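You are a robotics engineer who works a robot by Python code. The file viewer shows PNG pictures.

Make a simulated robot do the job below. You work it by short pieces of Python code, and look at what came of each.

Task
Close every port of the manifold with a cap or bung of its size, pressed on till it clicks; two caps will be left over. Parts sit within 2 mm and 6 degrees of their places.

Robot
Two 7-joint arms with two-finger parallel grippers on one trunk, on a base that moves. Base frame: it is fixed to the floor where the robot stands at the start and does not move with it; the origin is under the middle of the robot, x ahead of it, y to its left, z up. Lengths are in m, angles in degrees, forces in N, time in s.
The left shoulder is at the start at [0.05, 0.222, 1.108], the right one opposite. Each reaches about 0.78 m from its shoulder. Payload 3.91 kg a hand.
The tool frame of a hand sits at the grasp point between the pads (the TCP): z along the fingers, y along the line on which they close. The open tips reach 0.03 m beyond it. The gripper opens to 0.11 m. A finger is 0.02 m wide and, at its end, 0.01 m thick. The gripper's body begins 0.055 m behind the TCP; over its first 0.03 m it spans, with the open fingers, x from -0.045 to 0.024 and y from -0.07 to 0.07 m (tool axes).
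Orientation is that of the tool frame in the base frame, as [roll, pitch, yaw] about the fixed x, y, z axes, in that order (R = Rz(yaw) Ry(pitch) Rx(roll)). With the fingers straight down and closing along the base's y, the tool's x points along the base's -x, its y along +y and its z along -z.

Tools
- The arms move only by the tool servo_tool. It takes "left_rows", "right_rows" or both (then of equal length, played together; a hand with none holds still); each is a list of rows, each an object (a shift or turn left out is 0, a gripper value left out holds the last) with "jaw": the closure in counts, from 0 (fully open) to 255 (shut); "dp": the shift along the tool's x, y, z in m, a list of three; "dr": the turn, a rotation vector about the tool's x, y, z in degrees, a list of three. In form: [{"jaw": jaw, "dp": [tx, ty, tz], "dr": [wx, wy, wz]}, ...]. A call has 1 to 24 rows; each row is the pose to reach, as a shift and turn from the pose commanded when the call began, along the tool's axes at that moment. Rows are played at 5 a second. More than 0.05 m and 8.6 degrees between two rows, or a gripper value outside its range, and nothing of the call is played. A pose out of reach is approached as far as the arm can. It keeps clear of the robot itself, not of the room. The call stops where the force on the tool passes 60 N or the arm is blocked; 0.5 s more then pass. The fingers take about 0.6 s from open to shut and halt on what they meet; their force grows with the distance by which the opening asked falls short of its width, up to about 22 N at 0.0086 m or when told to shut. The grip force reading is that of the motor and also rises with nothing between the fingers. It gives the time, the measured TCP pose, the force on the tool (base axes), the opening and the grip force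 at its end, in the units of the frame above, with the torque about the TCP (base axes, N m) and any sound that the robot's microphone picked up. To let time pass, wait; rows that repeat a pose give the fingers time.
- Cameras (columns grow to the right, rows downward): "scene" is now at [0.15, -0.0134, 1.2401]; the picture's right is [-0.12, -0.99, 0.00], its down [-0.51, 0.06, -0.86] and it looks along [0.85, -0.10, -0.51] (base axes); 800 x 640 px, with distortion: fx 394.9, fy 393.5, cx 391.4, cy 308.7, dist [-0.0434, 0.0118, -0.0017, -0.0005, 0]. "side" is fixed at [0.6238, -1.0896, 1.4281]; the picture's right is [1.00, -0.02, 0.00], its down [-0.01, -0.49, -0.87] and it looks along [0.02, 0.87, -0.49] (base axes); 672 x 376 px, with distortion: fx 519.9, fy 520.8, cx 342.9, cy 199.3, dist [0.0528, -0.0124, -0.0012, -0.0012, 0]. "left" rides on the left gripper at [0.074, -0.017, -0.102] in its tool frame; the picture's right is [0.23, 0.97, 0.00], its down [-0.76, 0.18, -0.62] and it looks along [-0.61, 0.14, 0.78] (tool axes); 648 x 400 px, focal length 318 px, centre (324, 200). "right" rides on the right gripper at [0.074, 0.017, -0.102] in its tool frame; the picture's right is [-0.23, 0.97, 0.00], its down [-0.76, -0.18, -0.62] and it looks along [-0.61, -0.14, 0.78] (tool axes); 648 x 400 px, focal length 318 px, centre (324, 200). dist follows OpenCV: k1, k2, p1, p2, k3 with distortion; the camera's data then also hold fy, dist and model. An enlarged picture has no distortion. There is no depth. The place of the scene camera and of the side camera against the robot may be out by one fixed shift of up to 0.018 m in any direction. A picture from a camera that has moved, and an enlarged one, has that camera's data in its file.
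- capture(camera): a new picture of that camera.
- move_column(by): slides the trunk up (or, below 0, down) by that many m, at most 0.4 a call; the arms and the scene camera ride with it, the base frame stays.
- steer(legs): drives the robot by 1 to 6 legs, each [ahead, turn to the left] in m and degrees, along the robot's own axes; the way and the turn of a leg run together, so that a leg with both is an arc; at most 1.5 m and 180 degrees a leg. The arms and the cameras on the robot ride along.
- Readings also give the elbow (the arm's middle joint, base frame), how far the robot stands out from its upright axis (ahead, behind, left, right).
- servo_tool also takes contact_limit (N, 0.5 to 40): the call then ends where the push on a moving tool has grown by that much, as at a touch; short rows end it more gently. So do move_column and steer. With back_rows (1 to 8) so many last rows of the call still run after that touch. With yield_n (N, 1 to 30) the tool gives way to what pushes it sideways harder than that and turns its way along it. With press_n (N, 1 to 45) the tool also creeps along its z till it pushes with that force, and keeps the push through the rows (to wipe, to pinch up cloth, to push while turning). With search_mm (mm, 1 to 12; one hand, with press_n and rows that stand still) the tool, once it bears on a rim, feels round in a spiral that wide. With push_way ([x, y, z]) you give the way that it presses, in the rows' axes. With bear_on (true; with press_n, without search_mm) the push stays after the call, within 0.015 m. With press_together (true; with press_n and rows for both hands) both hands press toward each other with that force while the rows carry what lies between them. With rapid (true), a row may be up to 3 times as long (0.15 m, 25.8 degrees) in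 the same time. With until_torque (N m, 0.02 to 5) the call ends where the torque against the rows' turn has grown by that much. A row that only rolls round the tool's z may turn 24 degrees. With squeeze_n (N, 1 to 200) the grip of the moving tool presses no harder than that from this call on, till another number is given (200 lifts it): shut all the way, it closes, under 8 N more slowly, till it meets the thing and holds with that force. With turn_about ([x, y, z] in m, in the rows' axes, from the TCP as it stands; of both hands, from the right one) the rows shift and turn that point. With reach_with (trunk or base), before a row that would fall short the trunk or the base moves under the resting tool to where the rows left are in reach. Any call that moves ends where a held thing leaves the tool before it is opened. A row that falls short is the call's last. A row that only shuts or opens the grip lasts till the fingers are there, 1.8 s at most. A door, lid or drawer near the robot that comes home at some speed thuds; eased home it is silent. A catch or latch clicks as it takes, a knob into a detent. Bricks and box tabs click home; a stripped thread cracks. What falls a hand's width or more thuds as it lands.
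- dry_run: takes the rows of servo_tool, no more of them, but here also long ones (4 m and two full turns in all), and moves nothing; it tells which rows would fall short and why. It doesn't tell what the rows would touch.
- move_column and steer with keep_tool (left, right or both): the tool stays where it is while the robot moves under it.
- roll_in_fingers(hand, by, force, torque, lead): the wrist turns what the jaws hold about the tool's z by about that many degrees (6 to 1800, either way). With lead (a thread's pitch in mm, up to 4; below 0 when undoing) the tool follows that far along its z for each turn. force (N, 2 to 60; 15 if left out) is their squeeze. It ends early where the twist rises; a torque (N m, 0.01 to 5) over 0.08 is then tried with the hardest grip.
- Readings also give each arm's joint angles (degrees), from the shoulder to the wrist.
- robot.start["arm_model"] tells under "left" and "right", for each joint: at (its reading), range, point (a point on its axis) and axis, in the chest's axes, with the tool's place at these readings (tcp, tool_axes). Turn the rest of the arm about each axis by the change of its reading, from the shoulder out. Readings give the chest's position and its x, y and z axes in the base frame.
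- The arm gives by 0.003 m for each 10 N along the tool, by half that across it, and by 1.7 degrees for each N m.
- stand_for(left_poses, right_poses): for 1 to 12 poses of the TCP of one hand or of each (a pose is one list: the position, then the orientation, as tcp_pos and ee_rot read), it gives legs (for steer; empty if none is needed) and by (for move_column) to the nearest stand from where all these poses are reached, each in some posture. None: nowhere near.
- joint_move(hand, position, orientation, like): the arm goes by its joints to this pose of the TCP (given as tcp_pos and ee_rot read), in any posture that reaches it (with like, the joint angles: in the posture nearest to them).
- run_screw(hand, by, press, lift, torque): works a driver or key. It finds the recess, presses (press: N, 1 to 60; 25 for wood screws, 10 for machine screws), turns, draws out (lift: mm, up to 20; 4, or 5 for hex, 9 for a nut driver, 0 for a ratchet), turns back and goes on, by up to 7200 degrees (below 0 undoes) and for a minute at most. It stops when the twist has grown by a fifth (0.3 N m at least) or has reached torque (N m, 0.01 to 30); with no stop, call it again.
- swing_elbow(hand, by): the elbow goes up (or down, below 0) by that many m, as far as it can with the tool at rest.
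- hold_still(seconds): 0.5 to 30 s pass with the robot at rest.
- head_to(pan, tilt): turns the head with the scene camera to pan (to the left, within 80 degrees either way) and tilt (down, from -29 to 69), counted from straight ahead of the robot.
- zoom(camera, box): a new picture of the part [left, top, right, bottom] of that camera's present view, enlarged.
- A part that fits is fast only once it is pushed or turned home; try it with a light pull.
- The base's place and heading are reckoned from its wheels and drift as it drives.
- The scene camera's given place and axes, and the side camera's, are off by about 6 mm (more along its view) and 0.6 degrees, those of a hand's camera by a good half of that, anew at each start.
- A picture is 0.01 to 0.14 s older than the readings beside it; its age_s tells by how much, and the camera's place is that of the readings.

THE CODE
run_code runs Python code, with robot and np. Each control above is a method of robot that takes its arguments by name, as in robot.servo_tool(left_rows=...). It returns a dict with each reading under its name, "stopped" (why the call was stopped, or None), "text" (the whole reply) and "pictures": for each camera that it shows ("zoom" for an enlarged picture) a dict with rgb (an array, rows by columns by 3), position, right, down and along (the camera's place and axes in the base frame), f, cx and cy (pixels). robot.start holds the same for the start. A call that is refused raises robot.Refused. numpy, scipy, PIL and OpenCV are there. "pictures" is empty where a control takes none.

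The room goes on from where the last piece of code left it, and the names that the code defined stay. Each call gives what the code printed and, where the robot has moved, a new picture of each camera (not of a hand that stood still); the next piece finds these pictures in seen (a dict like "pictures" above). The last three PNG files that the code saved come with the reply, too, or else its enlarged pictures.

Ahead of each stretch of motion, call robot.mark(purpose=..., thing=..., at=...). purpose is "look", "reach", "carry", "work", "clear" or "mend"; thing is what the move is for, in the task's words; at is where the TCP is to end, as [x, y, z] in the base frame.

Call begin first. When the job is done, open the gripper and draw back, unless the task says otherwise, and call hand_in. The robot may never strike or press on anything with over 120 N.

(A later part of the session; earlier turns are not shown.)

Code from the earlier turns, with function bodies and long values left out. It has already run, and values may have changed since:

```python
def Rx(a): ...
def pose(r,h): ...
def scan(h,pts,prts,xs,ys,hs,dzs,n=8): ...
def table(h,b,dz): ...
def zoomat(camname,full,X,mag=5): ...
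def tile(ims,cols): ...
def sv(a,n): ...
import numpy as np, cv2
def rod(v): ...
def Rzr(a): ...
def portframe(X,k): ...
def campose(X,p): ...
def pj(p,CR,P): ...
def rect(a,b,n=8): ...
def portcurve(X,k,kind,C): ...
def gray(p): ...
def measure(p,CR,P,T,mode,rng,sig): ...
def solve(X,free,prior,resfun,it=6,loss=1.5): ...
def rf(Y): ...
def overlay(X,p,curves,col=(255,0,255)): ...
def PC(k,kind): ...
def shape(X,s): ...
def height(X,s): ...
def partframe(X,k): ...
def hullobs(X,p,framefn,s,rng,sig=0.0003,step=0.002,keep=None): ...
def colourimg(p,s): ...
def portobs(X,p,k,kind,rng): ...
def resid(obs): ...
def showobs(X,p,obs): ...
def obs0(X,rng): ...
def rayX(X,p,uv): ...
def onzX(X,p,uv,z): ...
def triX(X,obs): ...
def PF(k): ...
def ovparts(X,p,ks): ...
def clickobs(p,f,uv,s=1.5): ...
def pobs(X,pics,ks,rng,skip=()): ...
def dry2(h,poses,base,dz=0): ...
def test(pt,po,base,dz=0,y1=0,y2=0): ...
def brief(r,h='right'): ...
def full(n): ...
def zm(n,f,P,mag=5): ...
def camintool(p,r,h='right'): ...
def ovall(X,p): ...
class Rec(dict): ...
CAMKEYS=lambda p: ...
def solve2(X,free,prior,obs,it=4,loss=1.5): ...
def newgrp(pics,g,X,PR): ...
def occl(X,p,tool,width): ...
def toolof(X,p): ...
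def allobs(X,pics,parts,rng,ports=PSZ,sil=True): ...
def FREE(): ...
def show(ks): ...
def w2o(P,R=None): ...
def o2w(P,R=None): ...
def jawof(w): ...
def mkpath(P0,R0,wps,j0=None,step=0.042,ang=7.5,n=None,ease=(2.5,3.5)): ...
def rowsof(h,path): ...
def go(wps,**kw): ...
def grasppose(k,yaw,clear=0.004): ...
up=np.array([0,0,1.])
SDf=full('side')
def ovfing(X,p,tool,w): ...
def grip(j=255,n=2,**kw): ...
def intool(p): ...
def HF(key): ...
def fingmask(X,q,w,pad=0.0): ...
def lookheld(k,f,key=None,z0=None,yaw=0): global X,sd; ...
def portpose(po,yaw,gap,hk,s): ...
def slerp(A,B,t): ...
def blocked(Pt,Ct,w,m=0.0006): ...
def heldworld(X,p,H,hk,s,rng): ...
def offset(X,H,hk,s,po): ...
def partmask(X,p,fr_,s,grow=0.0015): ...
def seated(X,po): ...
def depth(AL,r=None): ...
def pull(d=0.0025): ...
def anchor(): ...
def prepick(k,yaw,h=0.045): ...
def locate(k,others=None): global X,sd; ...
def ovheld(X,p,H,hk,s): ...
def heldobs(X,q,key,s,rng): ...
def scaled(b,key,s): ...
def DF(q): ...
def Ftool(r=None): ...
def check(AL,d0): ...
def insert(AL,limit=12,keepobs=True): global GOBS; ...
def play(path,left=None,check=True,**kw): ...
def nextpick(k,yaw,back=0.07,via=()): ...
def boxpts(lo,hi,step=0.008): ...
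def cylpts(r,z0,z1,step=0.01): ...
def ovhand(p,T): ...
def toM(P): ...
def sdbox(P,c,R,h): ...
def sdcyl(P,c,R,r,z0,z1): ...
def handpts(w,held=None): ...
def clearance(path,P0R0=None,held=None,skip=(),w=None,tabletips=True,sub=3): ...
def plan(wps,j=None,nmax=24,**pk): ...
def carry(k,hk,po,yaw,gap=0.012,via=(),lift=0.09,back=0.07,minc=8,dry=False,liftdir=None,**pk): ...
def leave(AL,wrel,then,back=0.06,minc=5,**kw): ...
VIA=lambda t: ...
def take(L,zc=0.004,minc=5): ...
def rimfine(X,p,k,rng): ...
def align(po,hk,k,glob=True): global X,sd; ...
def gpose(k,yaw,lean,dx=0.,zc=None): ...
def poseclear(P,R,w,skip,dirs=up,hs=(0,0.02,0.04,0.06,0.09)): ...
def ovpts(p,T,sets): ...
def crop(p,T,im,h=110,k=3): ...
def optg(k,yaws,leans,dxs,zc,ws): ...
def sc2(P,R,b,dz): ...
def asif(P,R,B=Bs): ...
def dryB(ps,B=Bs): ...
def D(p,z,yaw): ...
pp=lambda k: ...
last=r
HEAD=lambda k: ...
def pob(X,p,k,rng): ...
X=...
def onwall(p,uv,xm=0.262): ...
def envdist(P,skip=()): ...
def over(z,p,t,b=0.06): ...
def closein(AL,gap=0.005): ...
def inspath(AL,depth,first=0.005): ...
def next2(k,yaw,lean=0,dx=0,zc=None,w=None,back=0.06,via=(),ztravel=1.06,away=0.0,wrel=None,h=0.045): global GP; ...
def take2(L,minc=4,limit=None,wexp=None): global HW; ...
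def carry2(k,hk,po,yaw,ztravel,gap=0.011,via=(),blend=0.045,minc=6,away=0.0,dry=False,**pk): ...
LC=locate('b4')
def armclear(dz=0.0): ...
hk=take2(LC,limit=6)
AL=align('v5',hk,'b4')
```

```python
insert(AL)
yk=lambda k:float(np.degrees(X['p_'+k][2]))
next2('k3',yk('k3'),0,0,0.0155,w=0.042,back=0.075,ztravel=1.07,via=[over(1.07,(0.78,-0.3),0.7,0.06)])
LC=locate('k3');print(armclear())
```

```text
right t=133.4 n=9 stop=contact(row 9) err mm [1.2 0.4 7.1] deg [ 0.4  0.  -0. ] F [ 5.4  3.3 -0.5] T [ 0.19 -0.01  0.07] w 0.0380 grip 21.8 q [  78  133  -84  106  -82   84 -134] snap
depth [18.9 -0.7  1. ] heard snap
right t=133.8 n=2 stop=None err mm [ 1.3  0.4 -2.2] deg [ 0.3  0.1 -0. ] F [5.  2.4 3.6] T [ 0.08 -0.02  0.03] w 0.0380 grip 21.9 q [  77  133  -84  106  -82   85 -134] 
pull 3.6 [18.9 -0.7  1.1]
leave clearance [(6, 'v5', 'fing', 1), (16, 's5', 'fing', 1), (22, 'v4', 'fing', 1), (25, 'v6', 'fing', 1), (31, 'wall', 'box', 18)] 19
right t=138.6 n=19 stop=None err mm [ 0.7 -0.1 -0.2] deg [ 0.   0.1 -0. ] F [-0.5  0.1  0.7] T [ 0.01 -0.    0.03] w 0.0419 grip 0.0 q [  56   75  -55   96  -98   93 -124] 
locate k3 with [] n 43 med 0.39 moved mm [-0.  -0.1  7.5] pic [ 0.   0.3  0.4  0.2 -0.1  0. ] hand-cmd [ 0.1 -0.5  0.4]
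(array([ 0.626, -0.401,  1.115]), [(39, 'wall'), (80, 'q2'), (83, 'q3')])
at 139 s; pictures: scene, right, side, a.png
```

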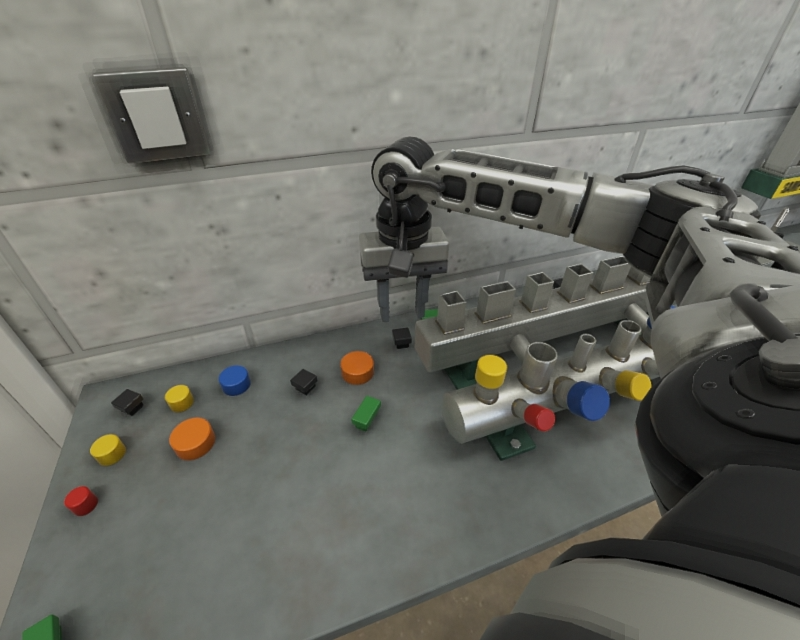

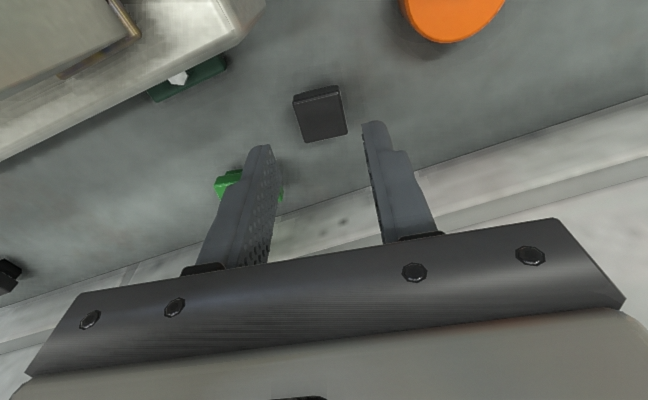

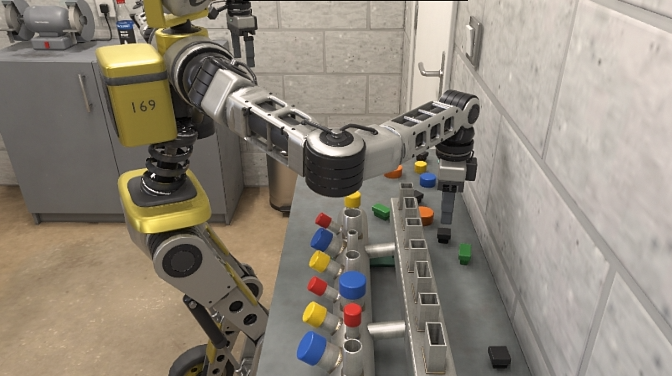

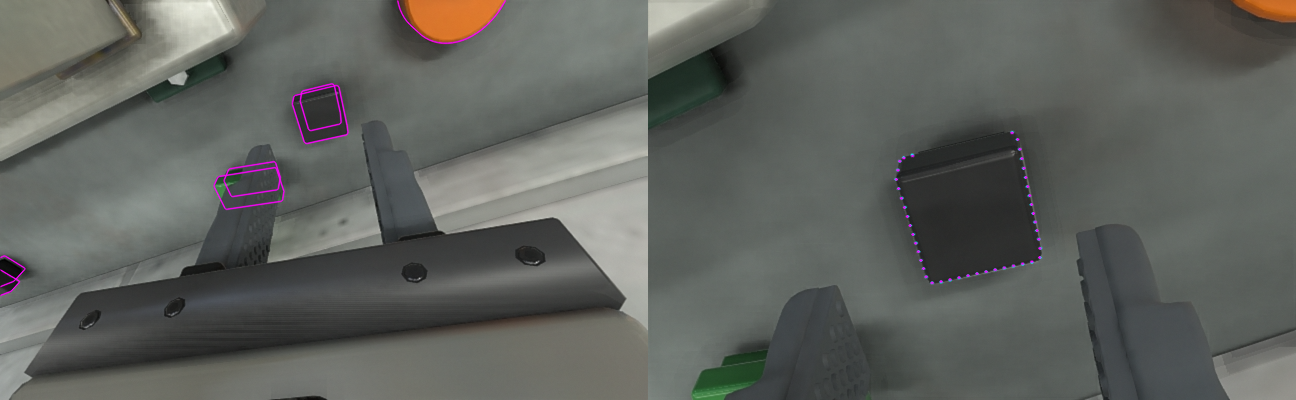

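```python
GP['yaw']=float(np.degrees(np.arctan2(LC['Rk'][1,0],LC['Rk'][0,0])))
hk=take2(LC);print(armclear())
carry2('k3',hk,'q3',0,1.075,gap=0.012)
AL=align('q3',hk,'k3');print(armclear())
sv(tile([AL['sc']['rgb'][120:520,76:724],AL['sz']['rgb']],2),'c.png')
```

```text
take clearance [(21, 'g3', 'fing', 4), (27, 'sqtube', 'rail', 4), (30, 'wall', 'box', 1)]
right t=139.9 n=4 stop=None err mm [-0.3  0.7 -0.7] deg [ 0.1 -0.1  0. ] F [0.6 0.2 0.6] T [0.   0.01 0.  ] w 0.0419 grip 0.1 q [  51   74  -57   95 -100   86 -125] 
right t=140.4 n=1 stop=None err mm [-0.2  0.7 -1. ] deg [ 0.1 -0.1  0. ] F [ 0.1  0.3 -1.1] T [ 0.02  0.02 -0.04] w 0.0260 grip 22.1 q [  51   74  -57   95 -100   86 -125] 
h10 [-0.28 -0.15 20.58] [ 0.16  0.28 -0.81] sd [0.27 0.11 0.41] n 31 med 0.2
(array([ 0.624, -0.398,  1.108]), [(40, 'wall'), (54, 'q1'), (54, 'q2')])
carry clearance [(12, 'q3', 'part', 13), (24, 'g3', 'fing', 1), (27, 'sqtube', 'rail', 1), (31, 'wall', 'box', 2)] 13
right t=143.3 n=13 stop=None err mm [-1.  -0.7  2.6] deg [ 0.1 -0.3  0.2] F [0.1 0.9 0.2] T [-0.02 -0.01 -0.01] w 0.0260 grip 22.2 q [  66  110  -57  105  -79   97 -153] 
align q3 ['q2', 'q4', 'q1', 'q5', 'q6'] n 254 side 30 med 0.18 offset mm [ 0.84 -0.65 14.9 ] tilt/yaw [ 0.3 -0.4  0.3] pic [ 0.   0.4 -0.4  0.3  0.2 -0.6] h [-0.21 -0.01 20.23] hs [-1.1 -0.5 -0.5  0.2  0. ]
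(array([ 0.484, -0.473,  1.203]), [(128, 'wall'), (201, 'v4'), (201, 'v5')])
at 143 s; pictures: scene, right, side, b.png, a.png, c.png
```

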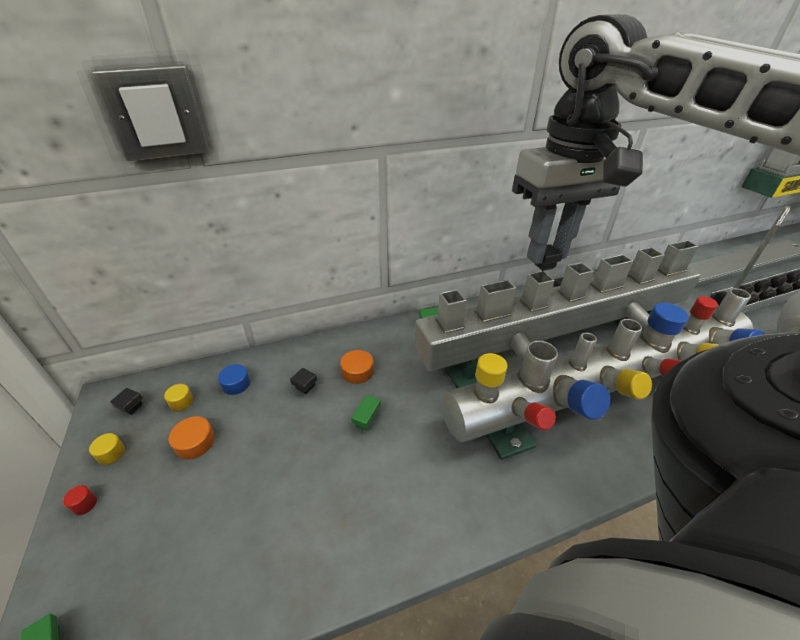

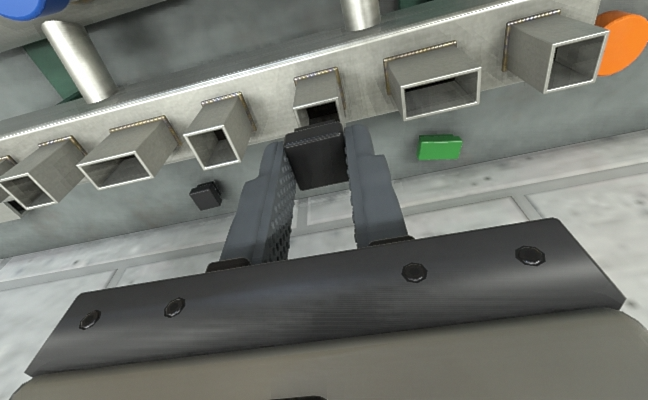

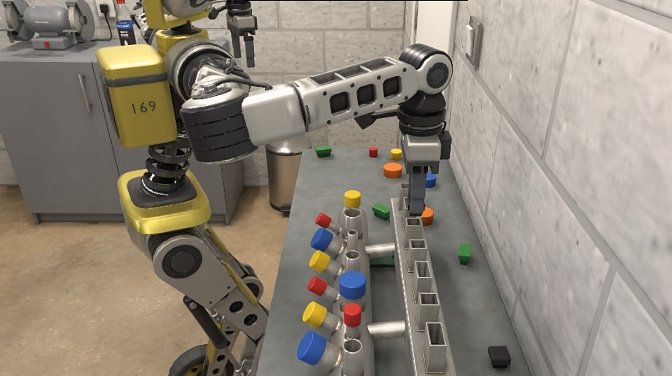

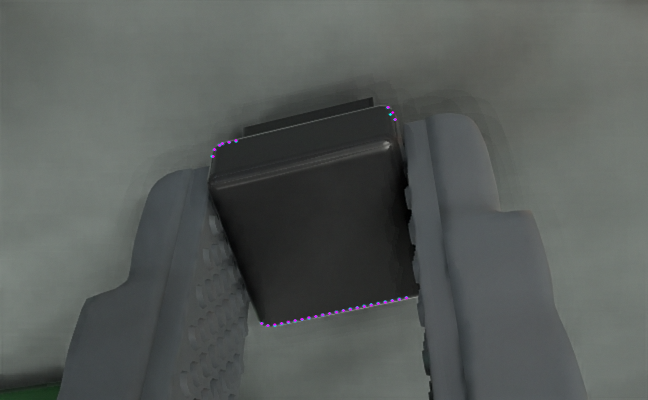

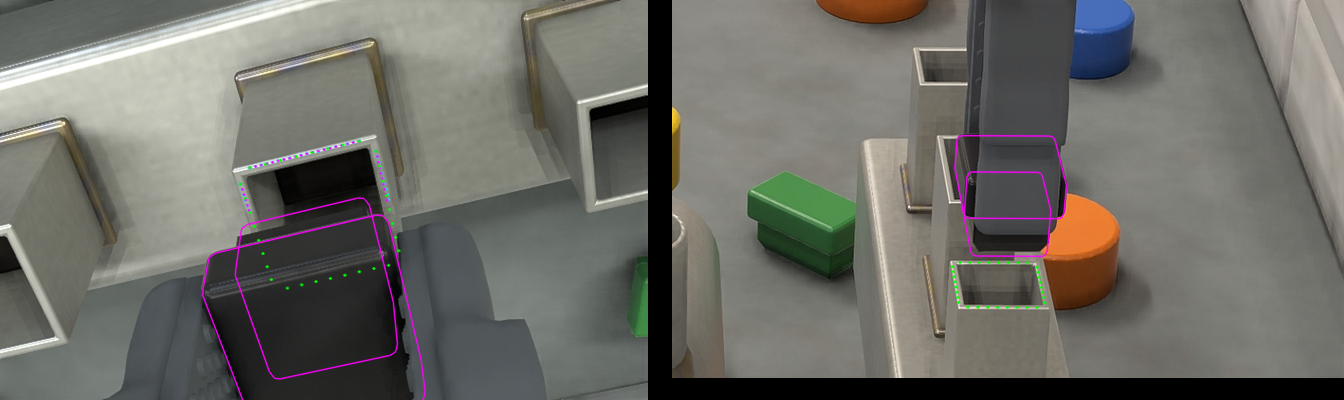

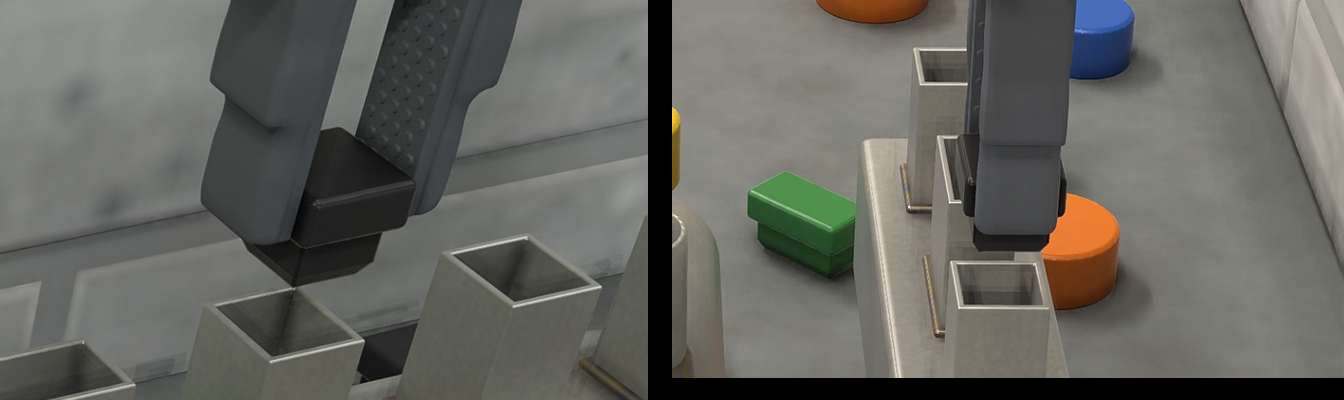

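```python
insert(AL)
A2=align('q3',hk,'k3',glob=False) if False else None
Fs=full('scene');p1=zm('scene',Fs,portframe(X,'q3')[0],6);p2=zm('side',SDf,portframe(X,'q3')[0],6)
sv(tile([p1['rgb'][120:520,76:724],p2['rgb']],2),'c.png')
```

```text
right t=145.4 n=7 stop=contact(row 7) err mm [ 0.5 -1.3  7.7] deg [ 0.1 -0.3  0.1] F [-1.9  3.5 -0.2] T [-0.03 -0.08 -0.03] w 0.0260 grip 22.6 q [  65  111  -62  107  -80   91 -153] snap
depth [12.3 -0.4 -1.3] heard snap
right t=145.9 n=2 stop=None err mm [ 0.5 -1.2 -2.3] deg [ 0.1 -0.3  0.1] F [-3.3  1.8  3.6] T [ 0.02 -0.08 -0.04] w 0.0260 grip 21.7 q [  65  112  -62  107  -80   91 -153] 
pull 3.6 [12.3 -0.4 -1.3]
at 146 s; pictures: scene, right, side, c.png
```

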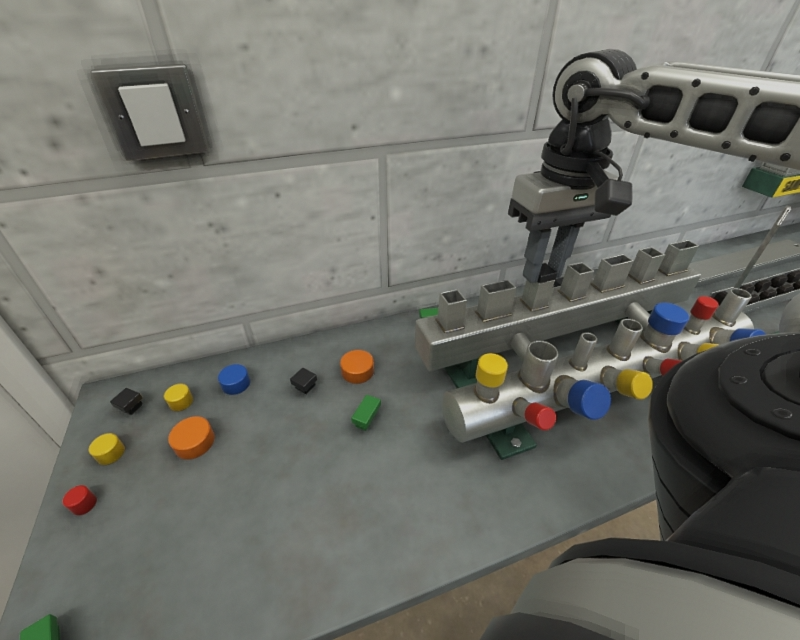

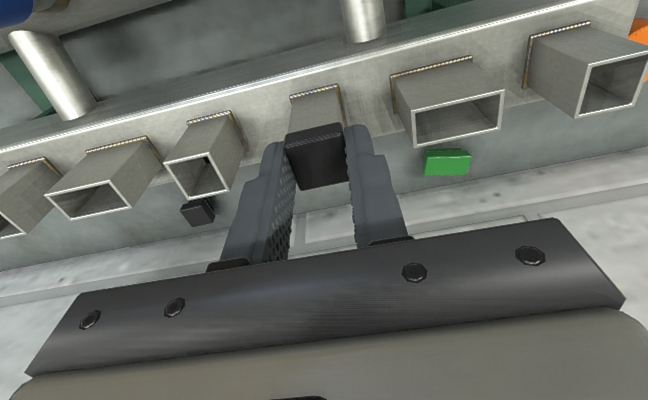

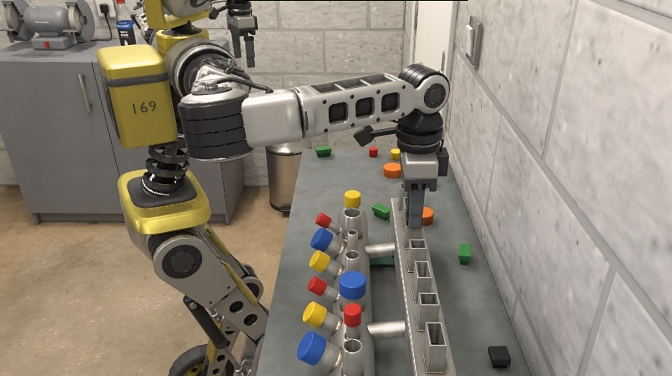

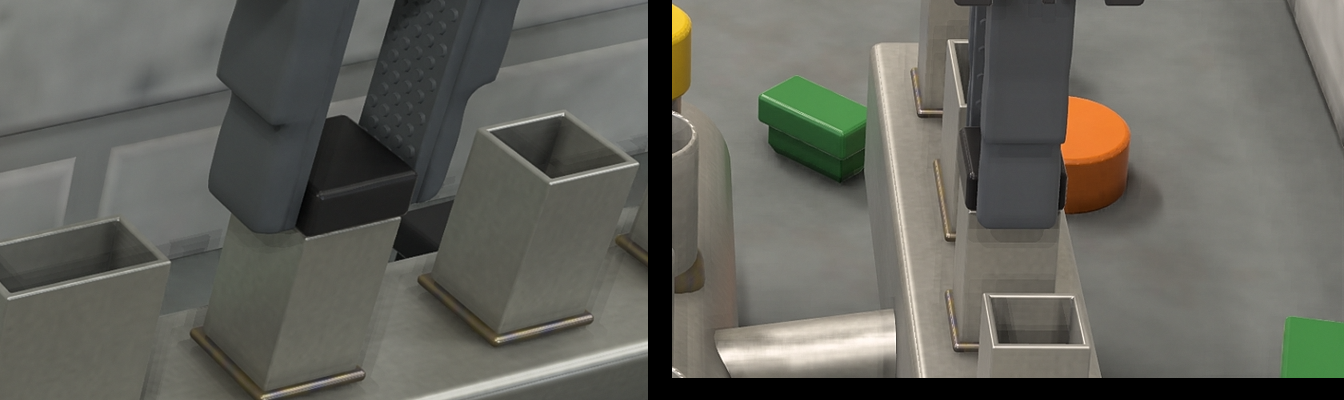

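```python
print(yk('g3'))
optg('g3',[-16.5,-14],[0,1,2],(0.002,0.003,0.004,0.005,0.006),0.017,0.054)
next2('g3',-15.5,0,0.0055,0.017,w=0.055,back=0.055,ztravel=1.075,away=0.004)
LC=locate('g3');print(armclear())
p2=zm('side',SDf,LC['T'][0]+[-0.03,0,0.06],3.5);sv(ovhand(p2,LC['T']),'c.png')
```

```text
-14.187245721223972
    g3 (-16.5, 1, 0.005, [(6.9, 'wall', 'box'), (7.5, 'q1', 'cam')])
    g3 (-14, 0, 0.006, [(6.8, 'wall', 'box'), (8.4, 'q1', 'cam')])
    g3 (-16.5, 1, 0.006, [(6.8, 'q1', 'cam'), (7.9, 'wall', 'box')])
    g3 (-14, 1, 0.005, [(6.5, 'q1', 'cam'), (7.3, 'wall', 'box')])
    g3 (-16.5, 2, 0.003, [(6.4, 'wall', 'box'), (6.5, 'q1', 'cam')])
    g3 (-16.5, 0, 0.006, [(6.4, 'wall', 'box'), (9.4, 'q1', 'cam')])
leave clearance [(6, 'q3', 'fing', 1), (10, 'wall', 'box', 13), (11, 'q2', 'fing', 1), (19, 'q4', 'fing', 1), (37, 'g3', 'fing', 13)] 13
right t=149.9 n=13 stop=None err mm [-1.4 -1.2  1.5] deg [-0.   0.3 -0.2] F [-0.3  0.2  0.4] T [-0.02 -0.   -0.01] w 0.0542 grip 0.1 q [  49   80  -47   88  -97   93 -132] 
locate g3 with [] n 46 med 0.10 moved mm [-0.   0.2 -1.6] pic [ 0.  -1.  -0.4 -0.3  0.  -0.1] hand-cmd [ 0.3 -1.3  0.8]
(array([ 0.611, -0.417,  1.121]), [(20, 'wall'), (73, 'q3'), (87, 'q2')])
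at 150 s; pictures: scene, right, side, a.png, c.png
```

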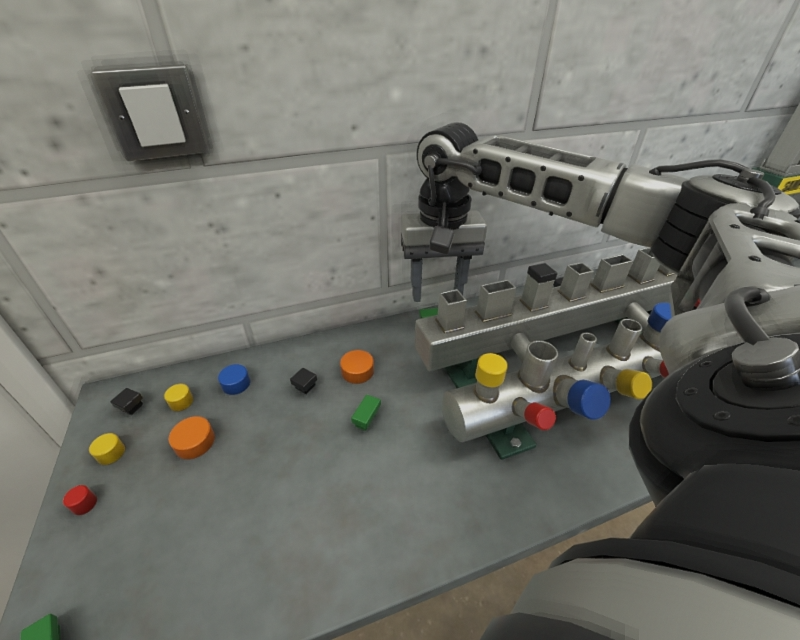

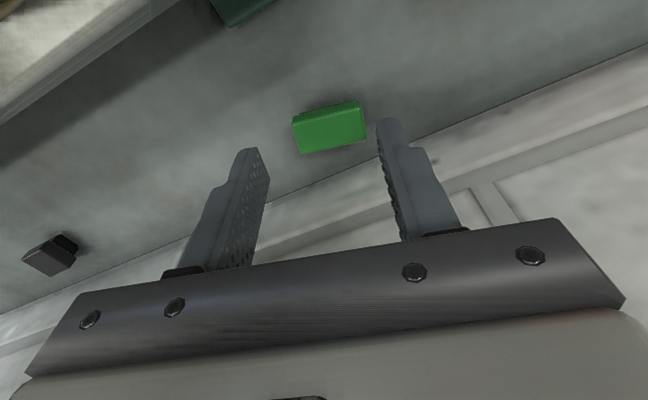

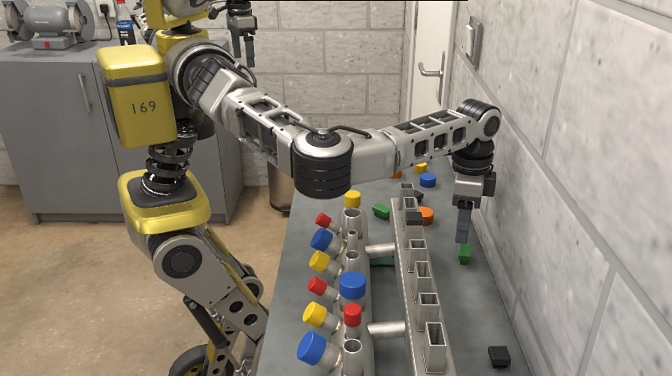

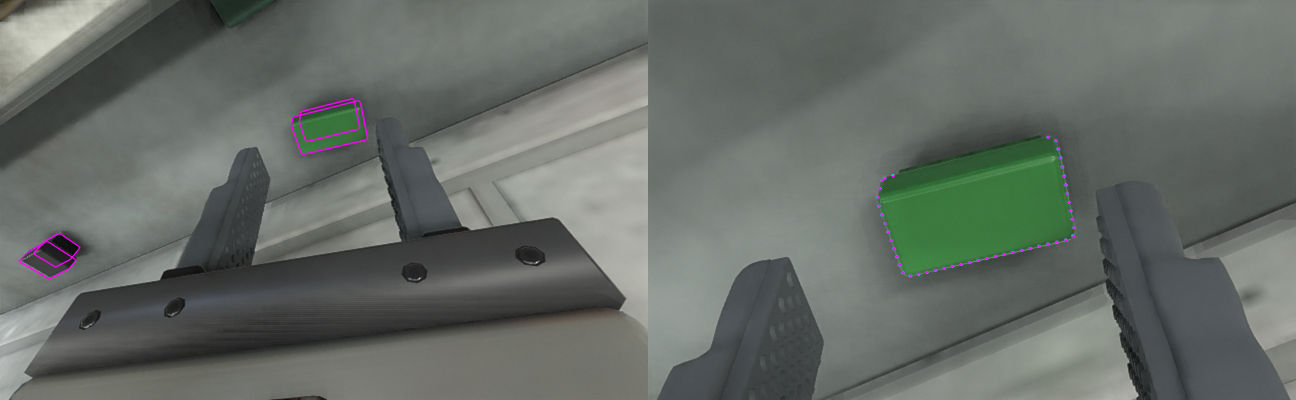

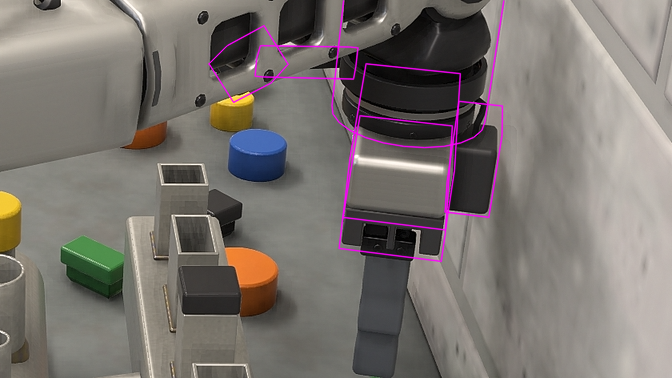

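```python
GP.update(yaw=-15,dx=0.005,zc=0.0165)
hk=take2(LC,limit=5,wexp=0.041);print(armclear())
carry2('g3',hk,'q2',0,1.075,gap=0.011,away=0.004,minc=5)
AL=align('q2',hk,'g3');AL['w']=HW
sv(tile([AL['sc']['rgb'][120:520,76:724],AL['sz']['rgb']],2),'c.png')
```

```text
take clearance [(6, 'wall', 'box', 4), (9, 'q1', 'cam', 4), (42, 'q2', 'cam', 4)]
right t=152.2 n=4 stop=None err mm [-0.4 -1.4 -0.1] deg [-0.2  0.1  0.3] F [-0.6  0.7  0.3] T [0.03 0.   0.02] w 0.0542 grip 0.2 q [  45   77  -50   86  -99   86 -133] 
right t=153.2 n=1 stop=None err mm [-0.1 -1.2  0.2] deg [-0.2  0.1  0.3] F [0.1 0.2 0.6] T [ 0.    0.01 -0.01] w 0.0411 grip 22.1 q [  45   77  -50   86  -99   86 -133] 
h11 [-4.92 -0.01 21.57] [ 0.07  0.   -0.28] sd [0.31 0.13 0.45] n 45 med 0.09
(array([ 0.615, -0.412,  1.106]), [(16, 'wall'), (43, 'q3'), (54, 'q2')])
carry clearance [(6, 'wall', 'box', 1), (9, 'q1', 'cam', 1), (11, 'q2', 'part', 11), (24, 'q3', 'fing', 11)] 11
right t=155.8 n=11 stop=None err mm [-0.5  1.7 -1.4] deg [-0.1  0.1  0. ] F [ 0.2 -0.5 -0.6] T [-0.01  0.01 -0.  ] w 0.0411 grip 22.1 q [  61  104  -50  112  -79   98 -140] 
align q2 ['q1', 'q4', 'q5', 'q3'] n 206 side 20 med 0.10 offset mm [ 1.61  0.03 10.7 ] tilt/yaw [-0.   0.1 -0.1] pic [-0.2 -0.1 -1.2  0.8  0.3 -0.7] h [-5.01  0.01 21.65] hs [-1.1 -0.5 -0.5  0.2  0. ]
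at 156 s; pictures: scene, right, side, b.png, a.png, c.png
```

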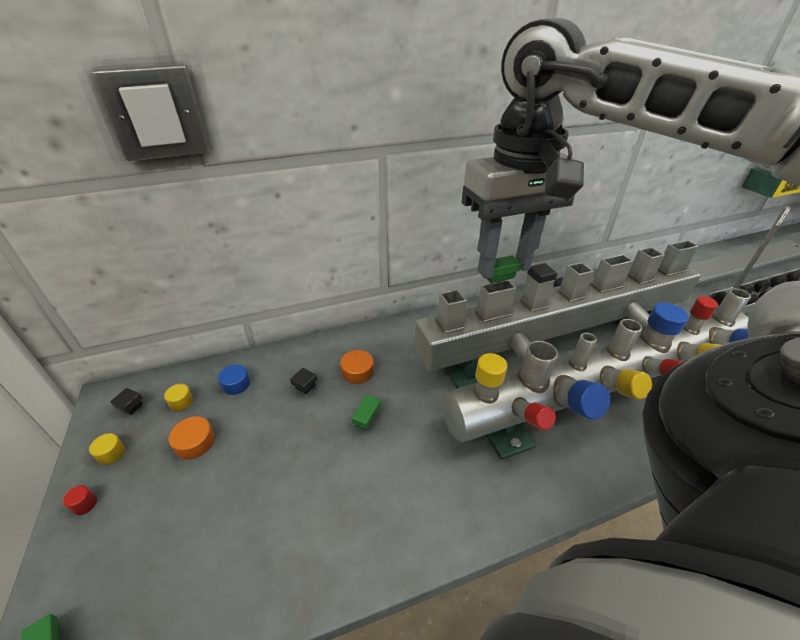

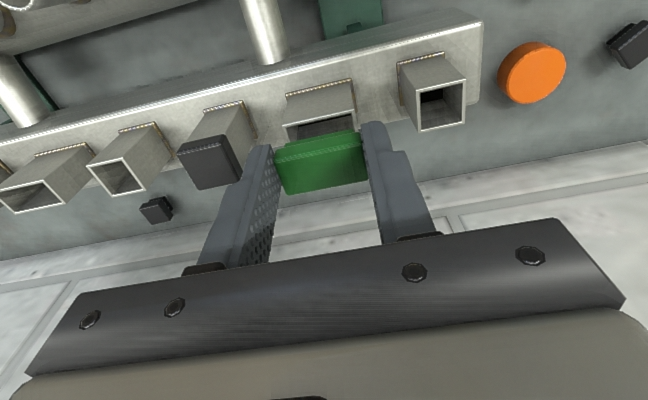

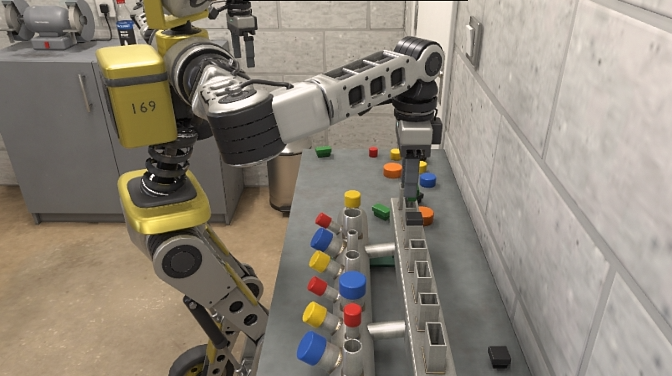

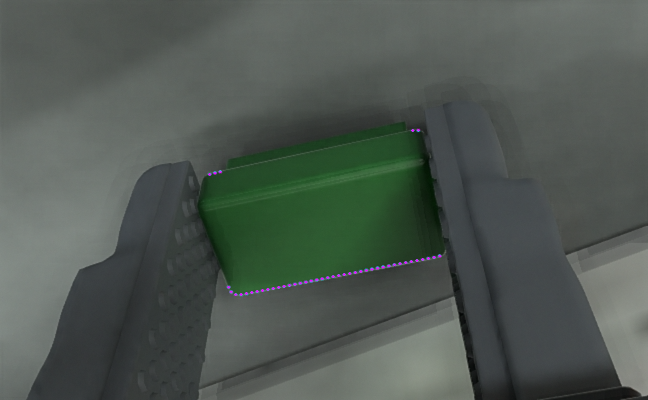

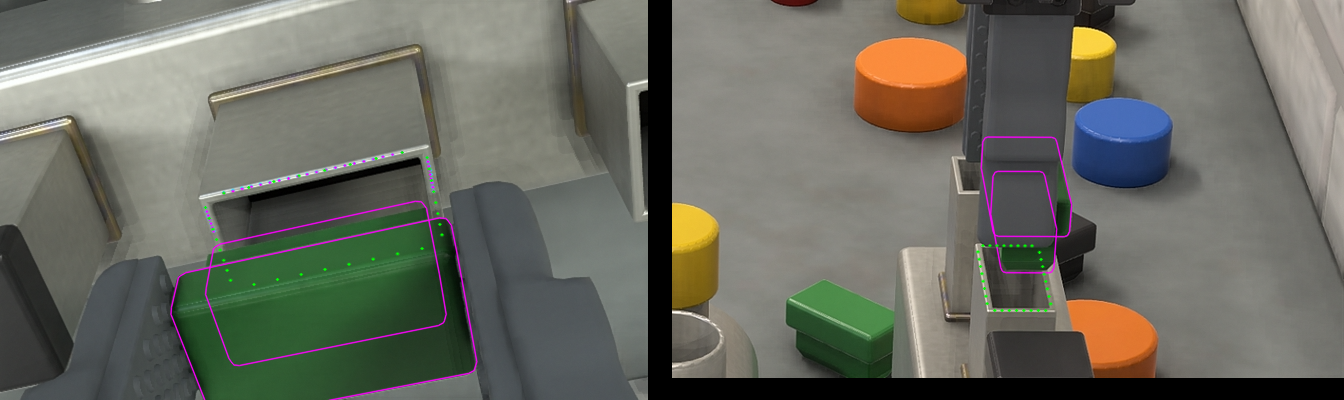

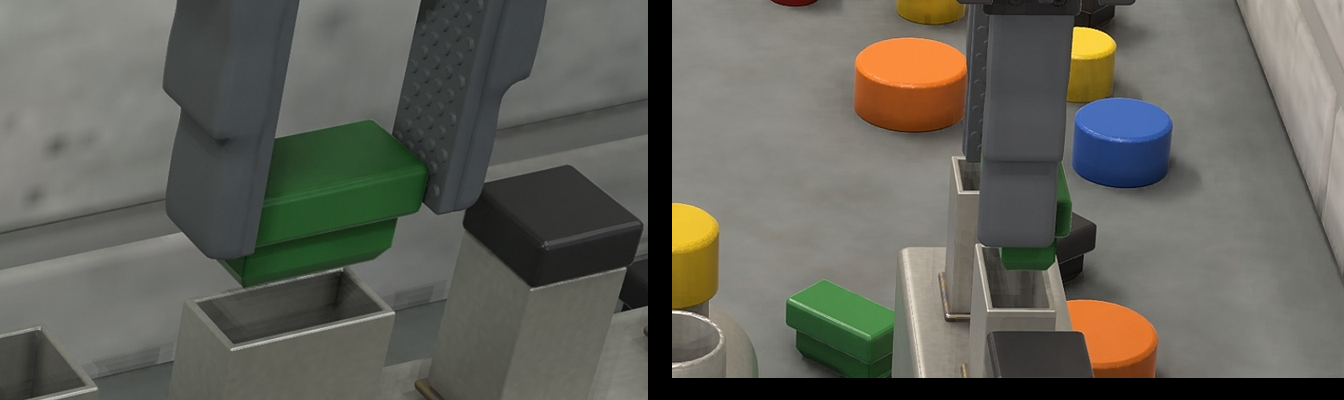

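```python
insert(AL)
next2('b2',-12,0,0,0.004,back=0.06,ztravel=1.04,wrel=0.053,via=[over(1.075,(0.79,-0.17),0.5,0.07)])
LC=locate('b2');print(armclear())
```

```text
right t=158.0 n=7 stop=contact(row 7) err mm [ 1.1 -0.1  6.8] deg [-0.1 -0.2  0. ] F [0.9 4.1 0.2] T [0.06 0.01 0.04] w 0.0411 grip 22.0 q [  59  106  -54  114  -80   92 -140] snap
depth [13.2 -1.1 -0.1] heard snap
right t=158.4 n=2 stop=None err mm [ 1.1 -0.1 -2.2] deg [-0.1 -0.2  0. ] F [-2.   3.   3.4] T [0.08 0.02 0.03] w 0.0411 grip 22.1 q [  59  106  -54  114  -80   92 -140] 
pull 3.4 [13.2 -1.1 -0.1]
leave clearance [(5, 'q2', 'fing', 1), (12, 'q1', 'fing', 1), (13, 'q3', 'fing', 2), (20, 'switch', 'box', 13), (28, 'b2', 'fing', 18)] 18
right t=163.1 n=18 stop=None err mm [ 2.  -1.9 -1.4] deg [0.1 0.2 0.2] F [ 0.2 -0.6  0.4] T [-0.02 -0.01 -0.01] w 0.0569 grip 0.1 q [  80   36  -82   77  -98   91 -102] 
locate b2 with ['y4', 'k2', 'o2'] n 66 med 0.21 moved mm [-0.   0.1  0. ] pic [-0.2 -1.3  0.2 -0.7  0.4 -0.1] hand-cmd [ 0.4 -2.3  0.9]
(array([ 0.718, -0.219,  1.116]), [(25, 'switch'), (37, 'wall'), (67, 'q1')])
at 163 s; pictures: scene, right, side, a.png
```

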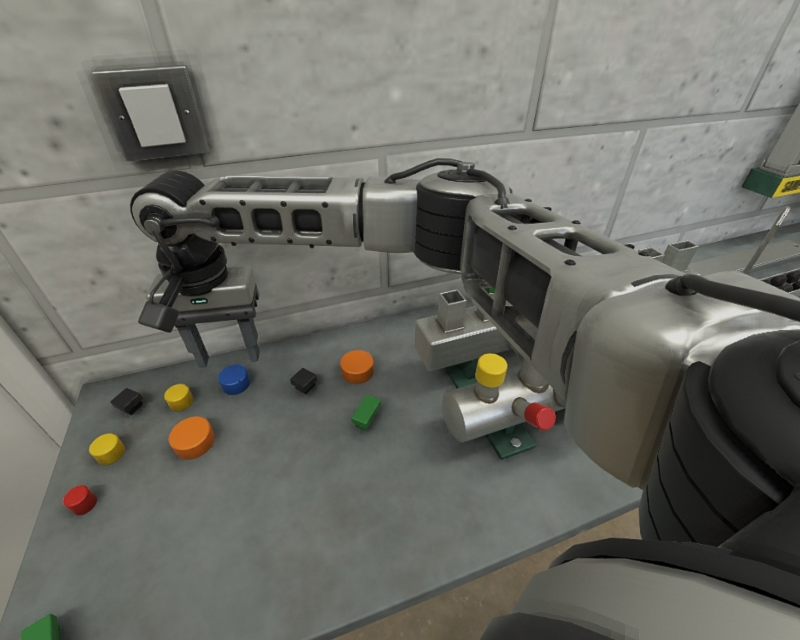

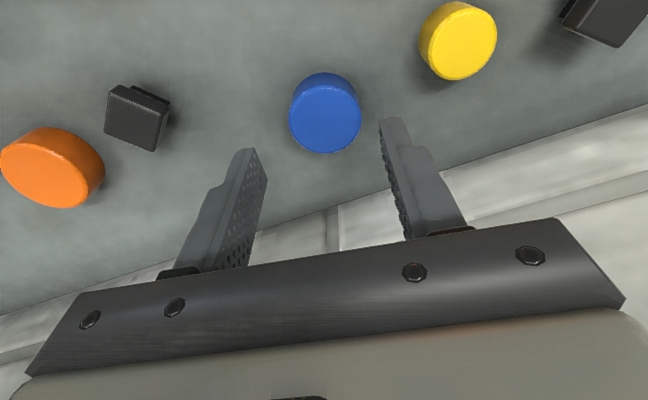

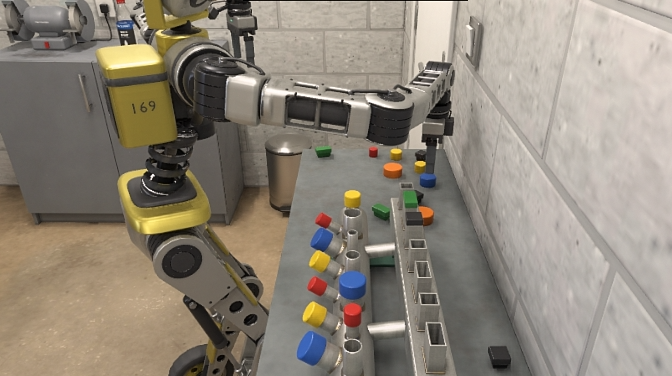

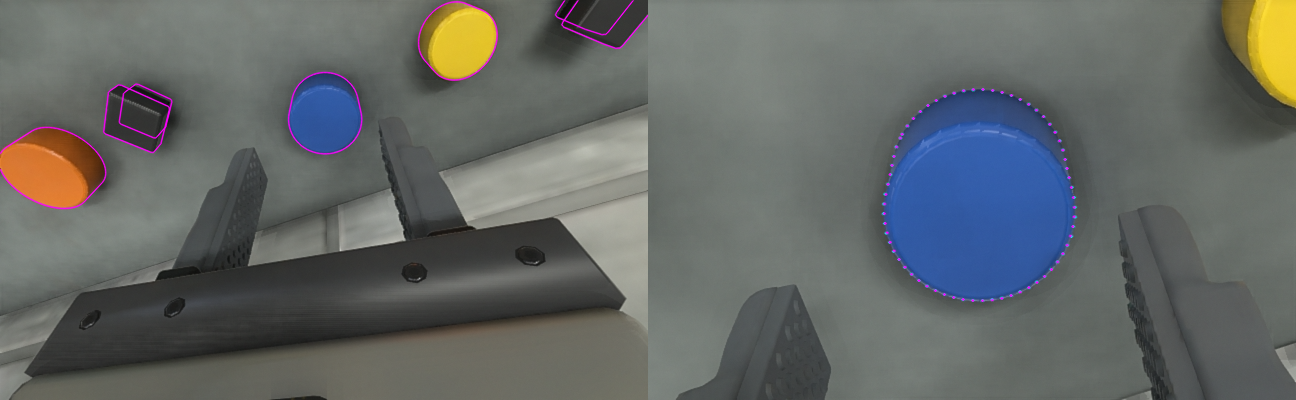

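```python
hk=take2(LC);print(armclear())
carry2('b2',hk,'v2',-38,0.97,blend=0.05,away=0.005,via=[over(1.06,(0.74,-0.13),0.5,0.1)])
AL=align('v2',hk,'b2')
```

```text
take clearance [(15, 'y4', 'fing', 4), (22, 'switch', 'wrist', 1), (29, 'wall', 'box', 1)]
right t=164.3 n=4 stop=None err mm [1.  0.1 1.4] deg [-0.1  0.   0.1] F [ 1.  -0.  -0.2] T [ 0.01  0.02 -0.01] w 0.0569 grip 0.1 q [  76   35  -83   74 -100   86 -103] 
right t=165.3 n=1 stop=None err mm [1.  0.1 1.2] deg [-0.1  0.   0.1] F [-0.8  0.4  1.8] T [-0.01  0.   -0.02] w 0.0387 grip 21.7 q [  76   35  -83   74 -100   86 -103] 
h12 [ 1.13 -0.13 12.97] [ 0.01 -0.38  0.  ] sd [0.22 0.08 0.17] n 85 med 0.2
(array([ 0.716, -0.209,  1.1  ]), [(39, 'wall'), (53, 'switch'), (54, 'q1')])
carry clearance [(11, 'v2', 'part', 17), (21, 'y4', 'fing', 1), (24, 'v1', 'fing', 17), (27, 'switch', 'wrist', 2)] 17
right t=169.0 n=17 stop=None err mm [0.3 0.5 2.4] deg [-0.1 -0.1 -0.1] F [-0.3  0.1 -0.3] T [-0.01 -0.01 -0.01] w 0.0387 grip 21.9 q [ 88 118 -76 134 -80  99 -98] 
align v2 ['q1', 'v1', 's2', 's3', 's4', 's5'] n 390 side 68 med 0.20 offset mm [ 1.69 -0.31 15.46] tilt/yaw [ -0.4   0.  -38. ] pic [ 0.1  0.3 -0.7  0.7 -0.6  1.4] h [ 1.14 -0.13 12.72] hs [-1.1 -0.5 -0.6  0.2  0. ]
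at 169 s; pictures: scene, right, side, b.png, a.png
```

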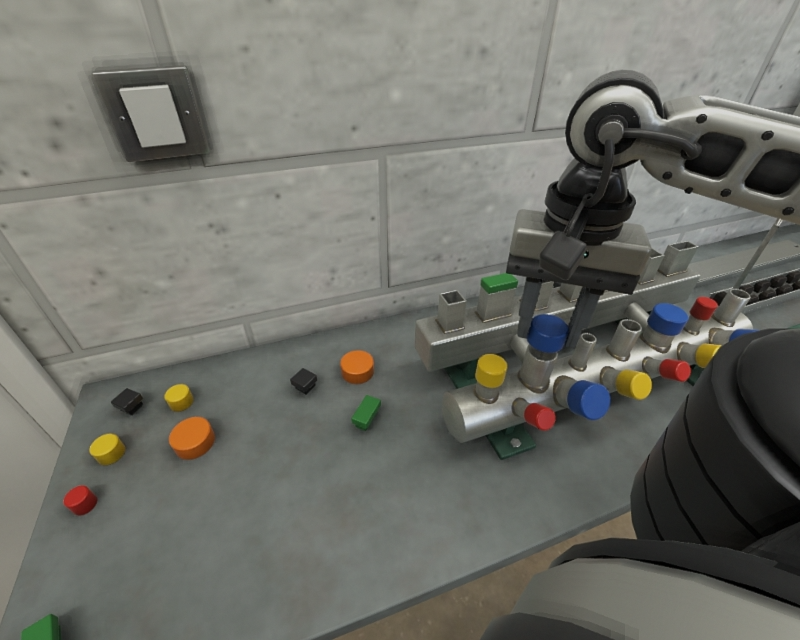

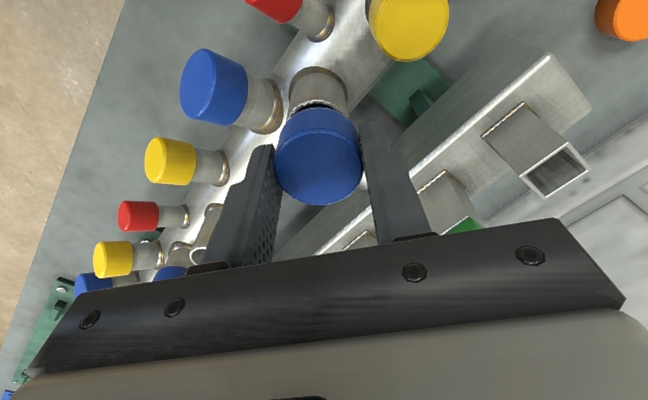

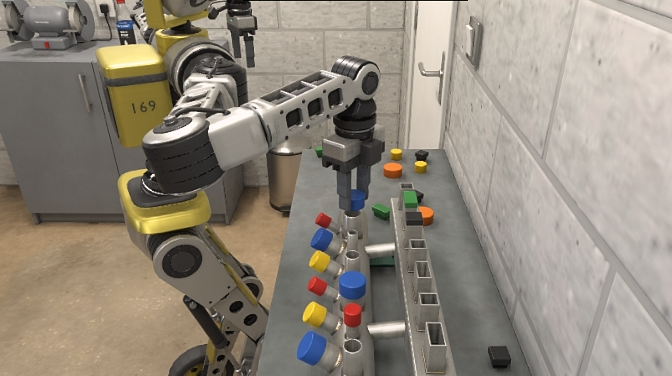

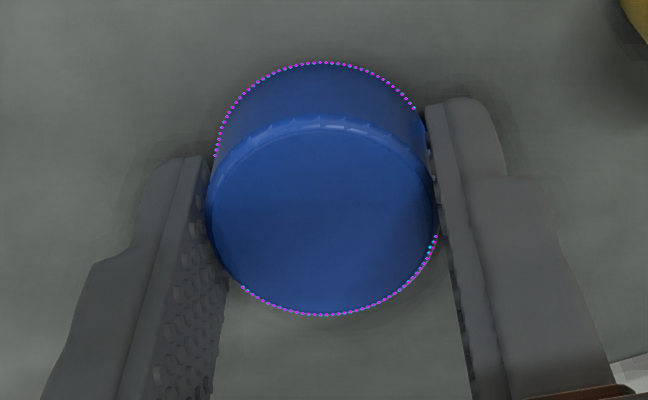

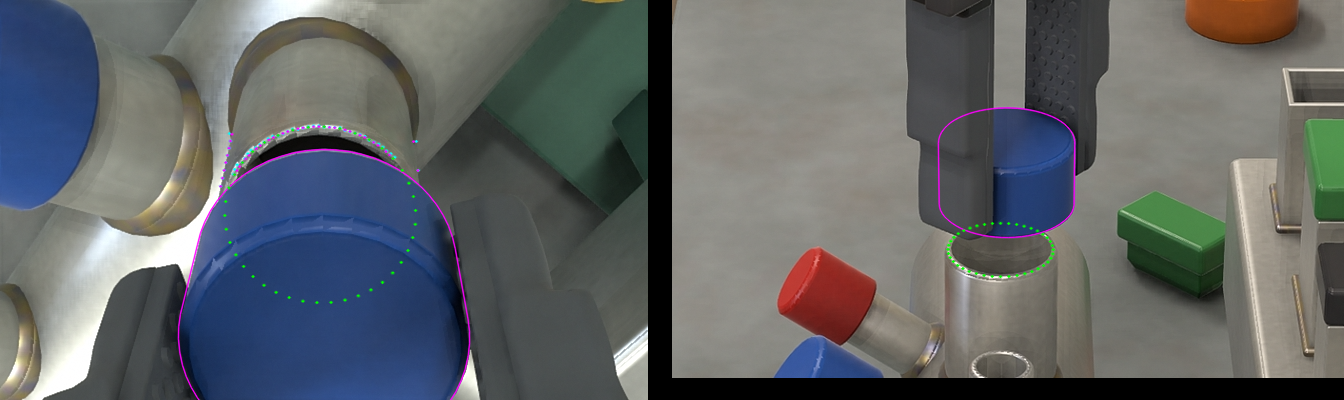

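```python
insert(AL)
next2('y4',-25,0,0,0.004,back=0.065,ztravel=0.99,via=[over(1.06,(0.73,-0.13),0.5,0.1)])
LC=locate('y4');print(armclear())
```

```text
right t=171.5 n=9 stop=contact(row 9) err mm [-0.2  0.   8.4] deg [-0.  -0.5 -0. ] F [-1.9  1.8  0.5] T [0.05 0.03 0.02] w 0.0387 grip 22.1 q [ 86 120 -82 135 -86  91 -98] snap
depth [17.6  0.2 -0.2] heard snap
right t=171.9 n=2 stop=None err mm [-0.1  0.  -2.1] deg [ 0.1 -0.2 -0.2] F [-1.1  4.6  5.8] T [-0.02 -0.14  0.03] w 0.0387 grip 21.8 q [ 86 120 -82 135 -85  91 -98] 
pull 5.8 [17.6  0.  -0.1]
leave clearance [(7, 'v2', 'fing', 1), (12, 's2', 'fing', 1), (16, 'v1', 'fing', 1), (23, 'v3', 'fing', 3), (26, 'k1', 'fing', 20)] 20
right t=176.9 n=20 stop=None err mm [-0.2 -1.6 -0.6] deg [ 0.1  0.  -0. ] F [0.3 0.2 0.9] T [ 0.05 -0.   -0.01] w 0.0497 grip 0.0 q [  79   23  -79   65 -102   92  -88] 
locate y4 with ['k1', 'o1', 'k2'] n 53 med 0.15 moved mm [-0.  -0.1  0. ] pic [-0.3 -0.7  0.4 -1.1 -0.2 -1. ] hand-cmd [ 0.3 -1.1  2.1]
(array([ 0.72 , -0.145,  1.111]), [(41, 'switch'), (49, 'wall'), (88, 'q1')])
at 177 s; pictures: scene, right, side, a.png
```

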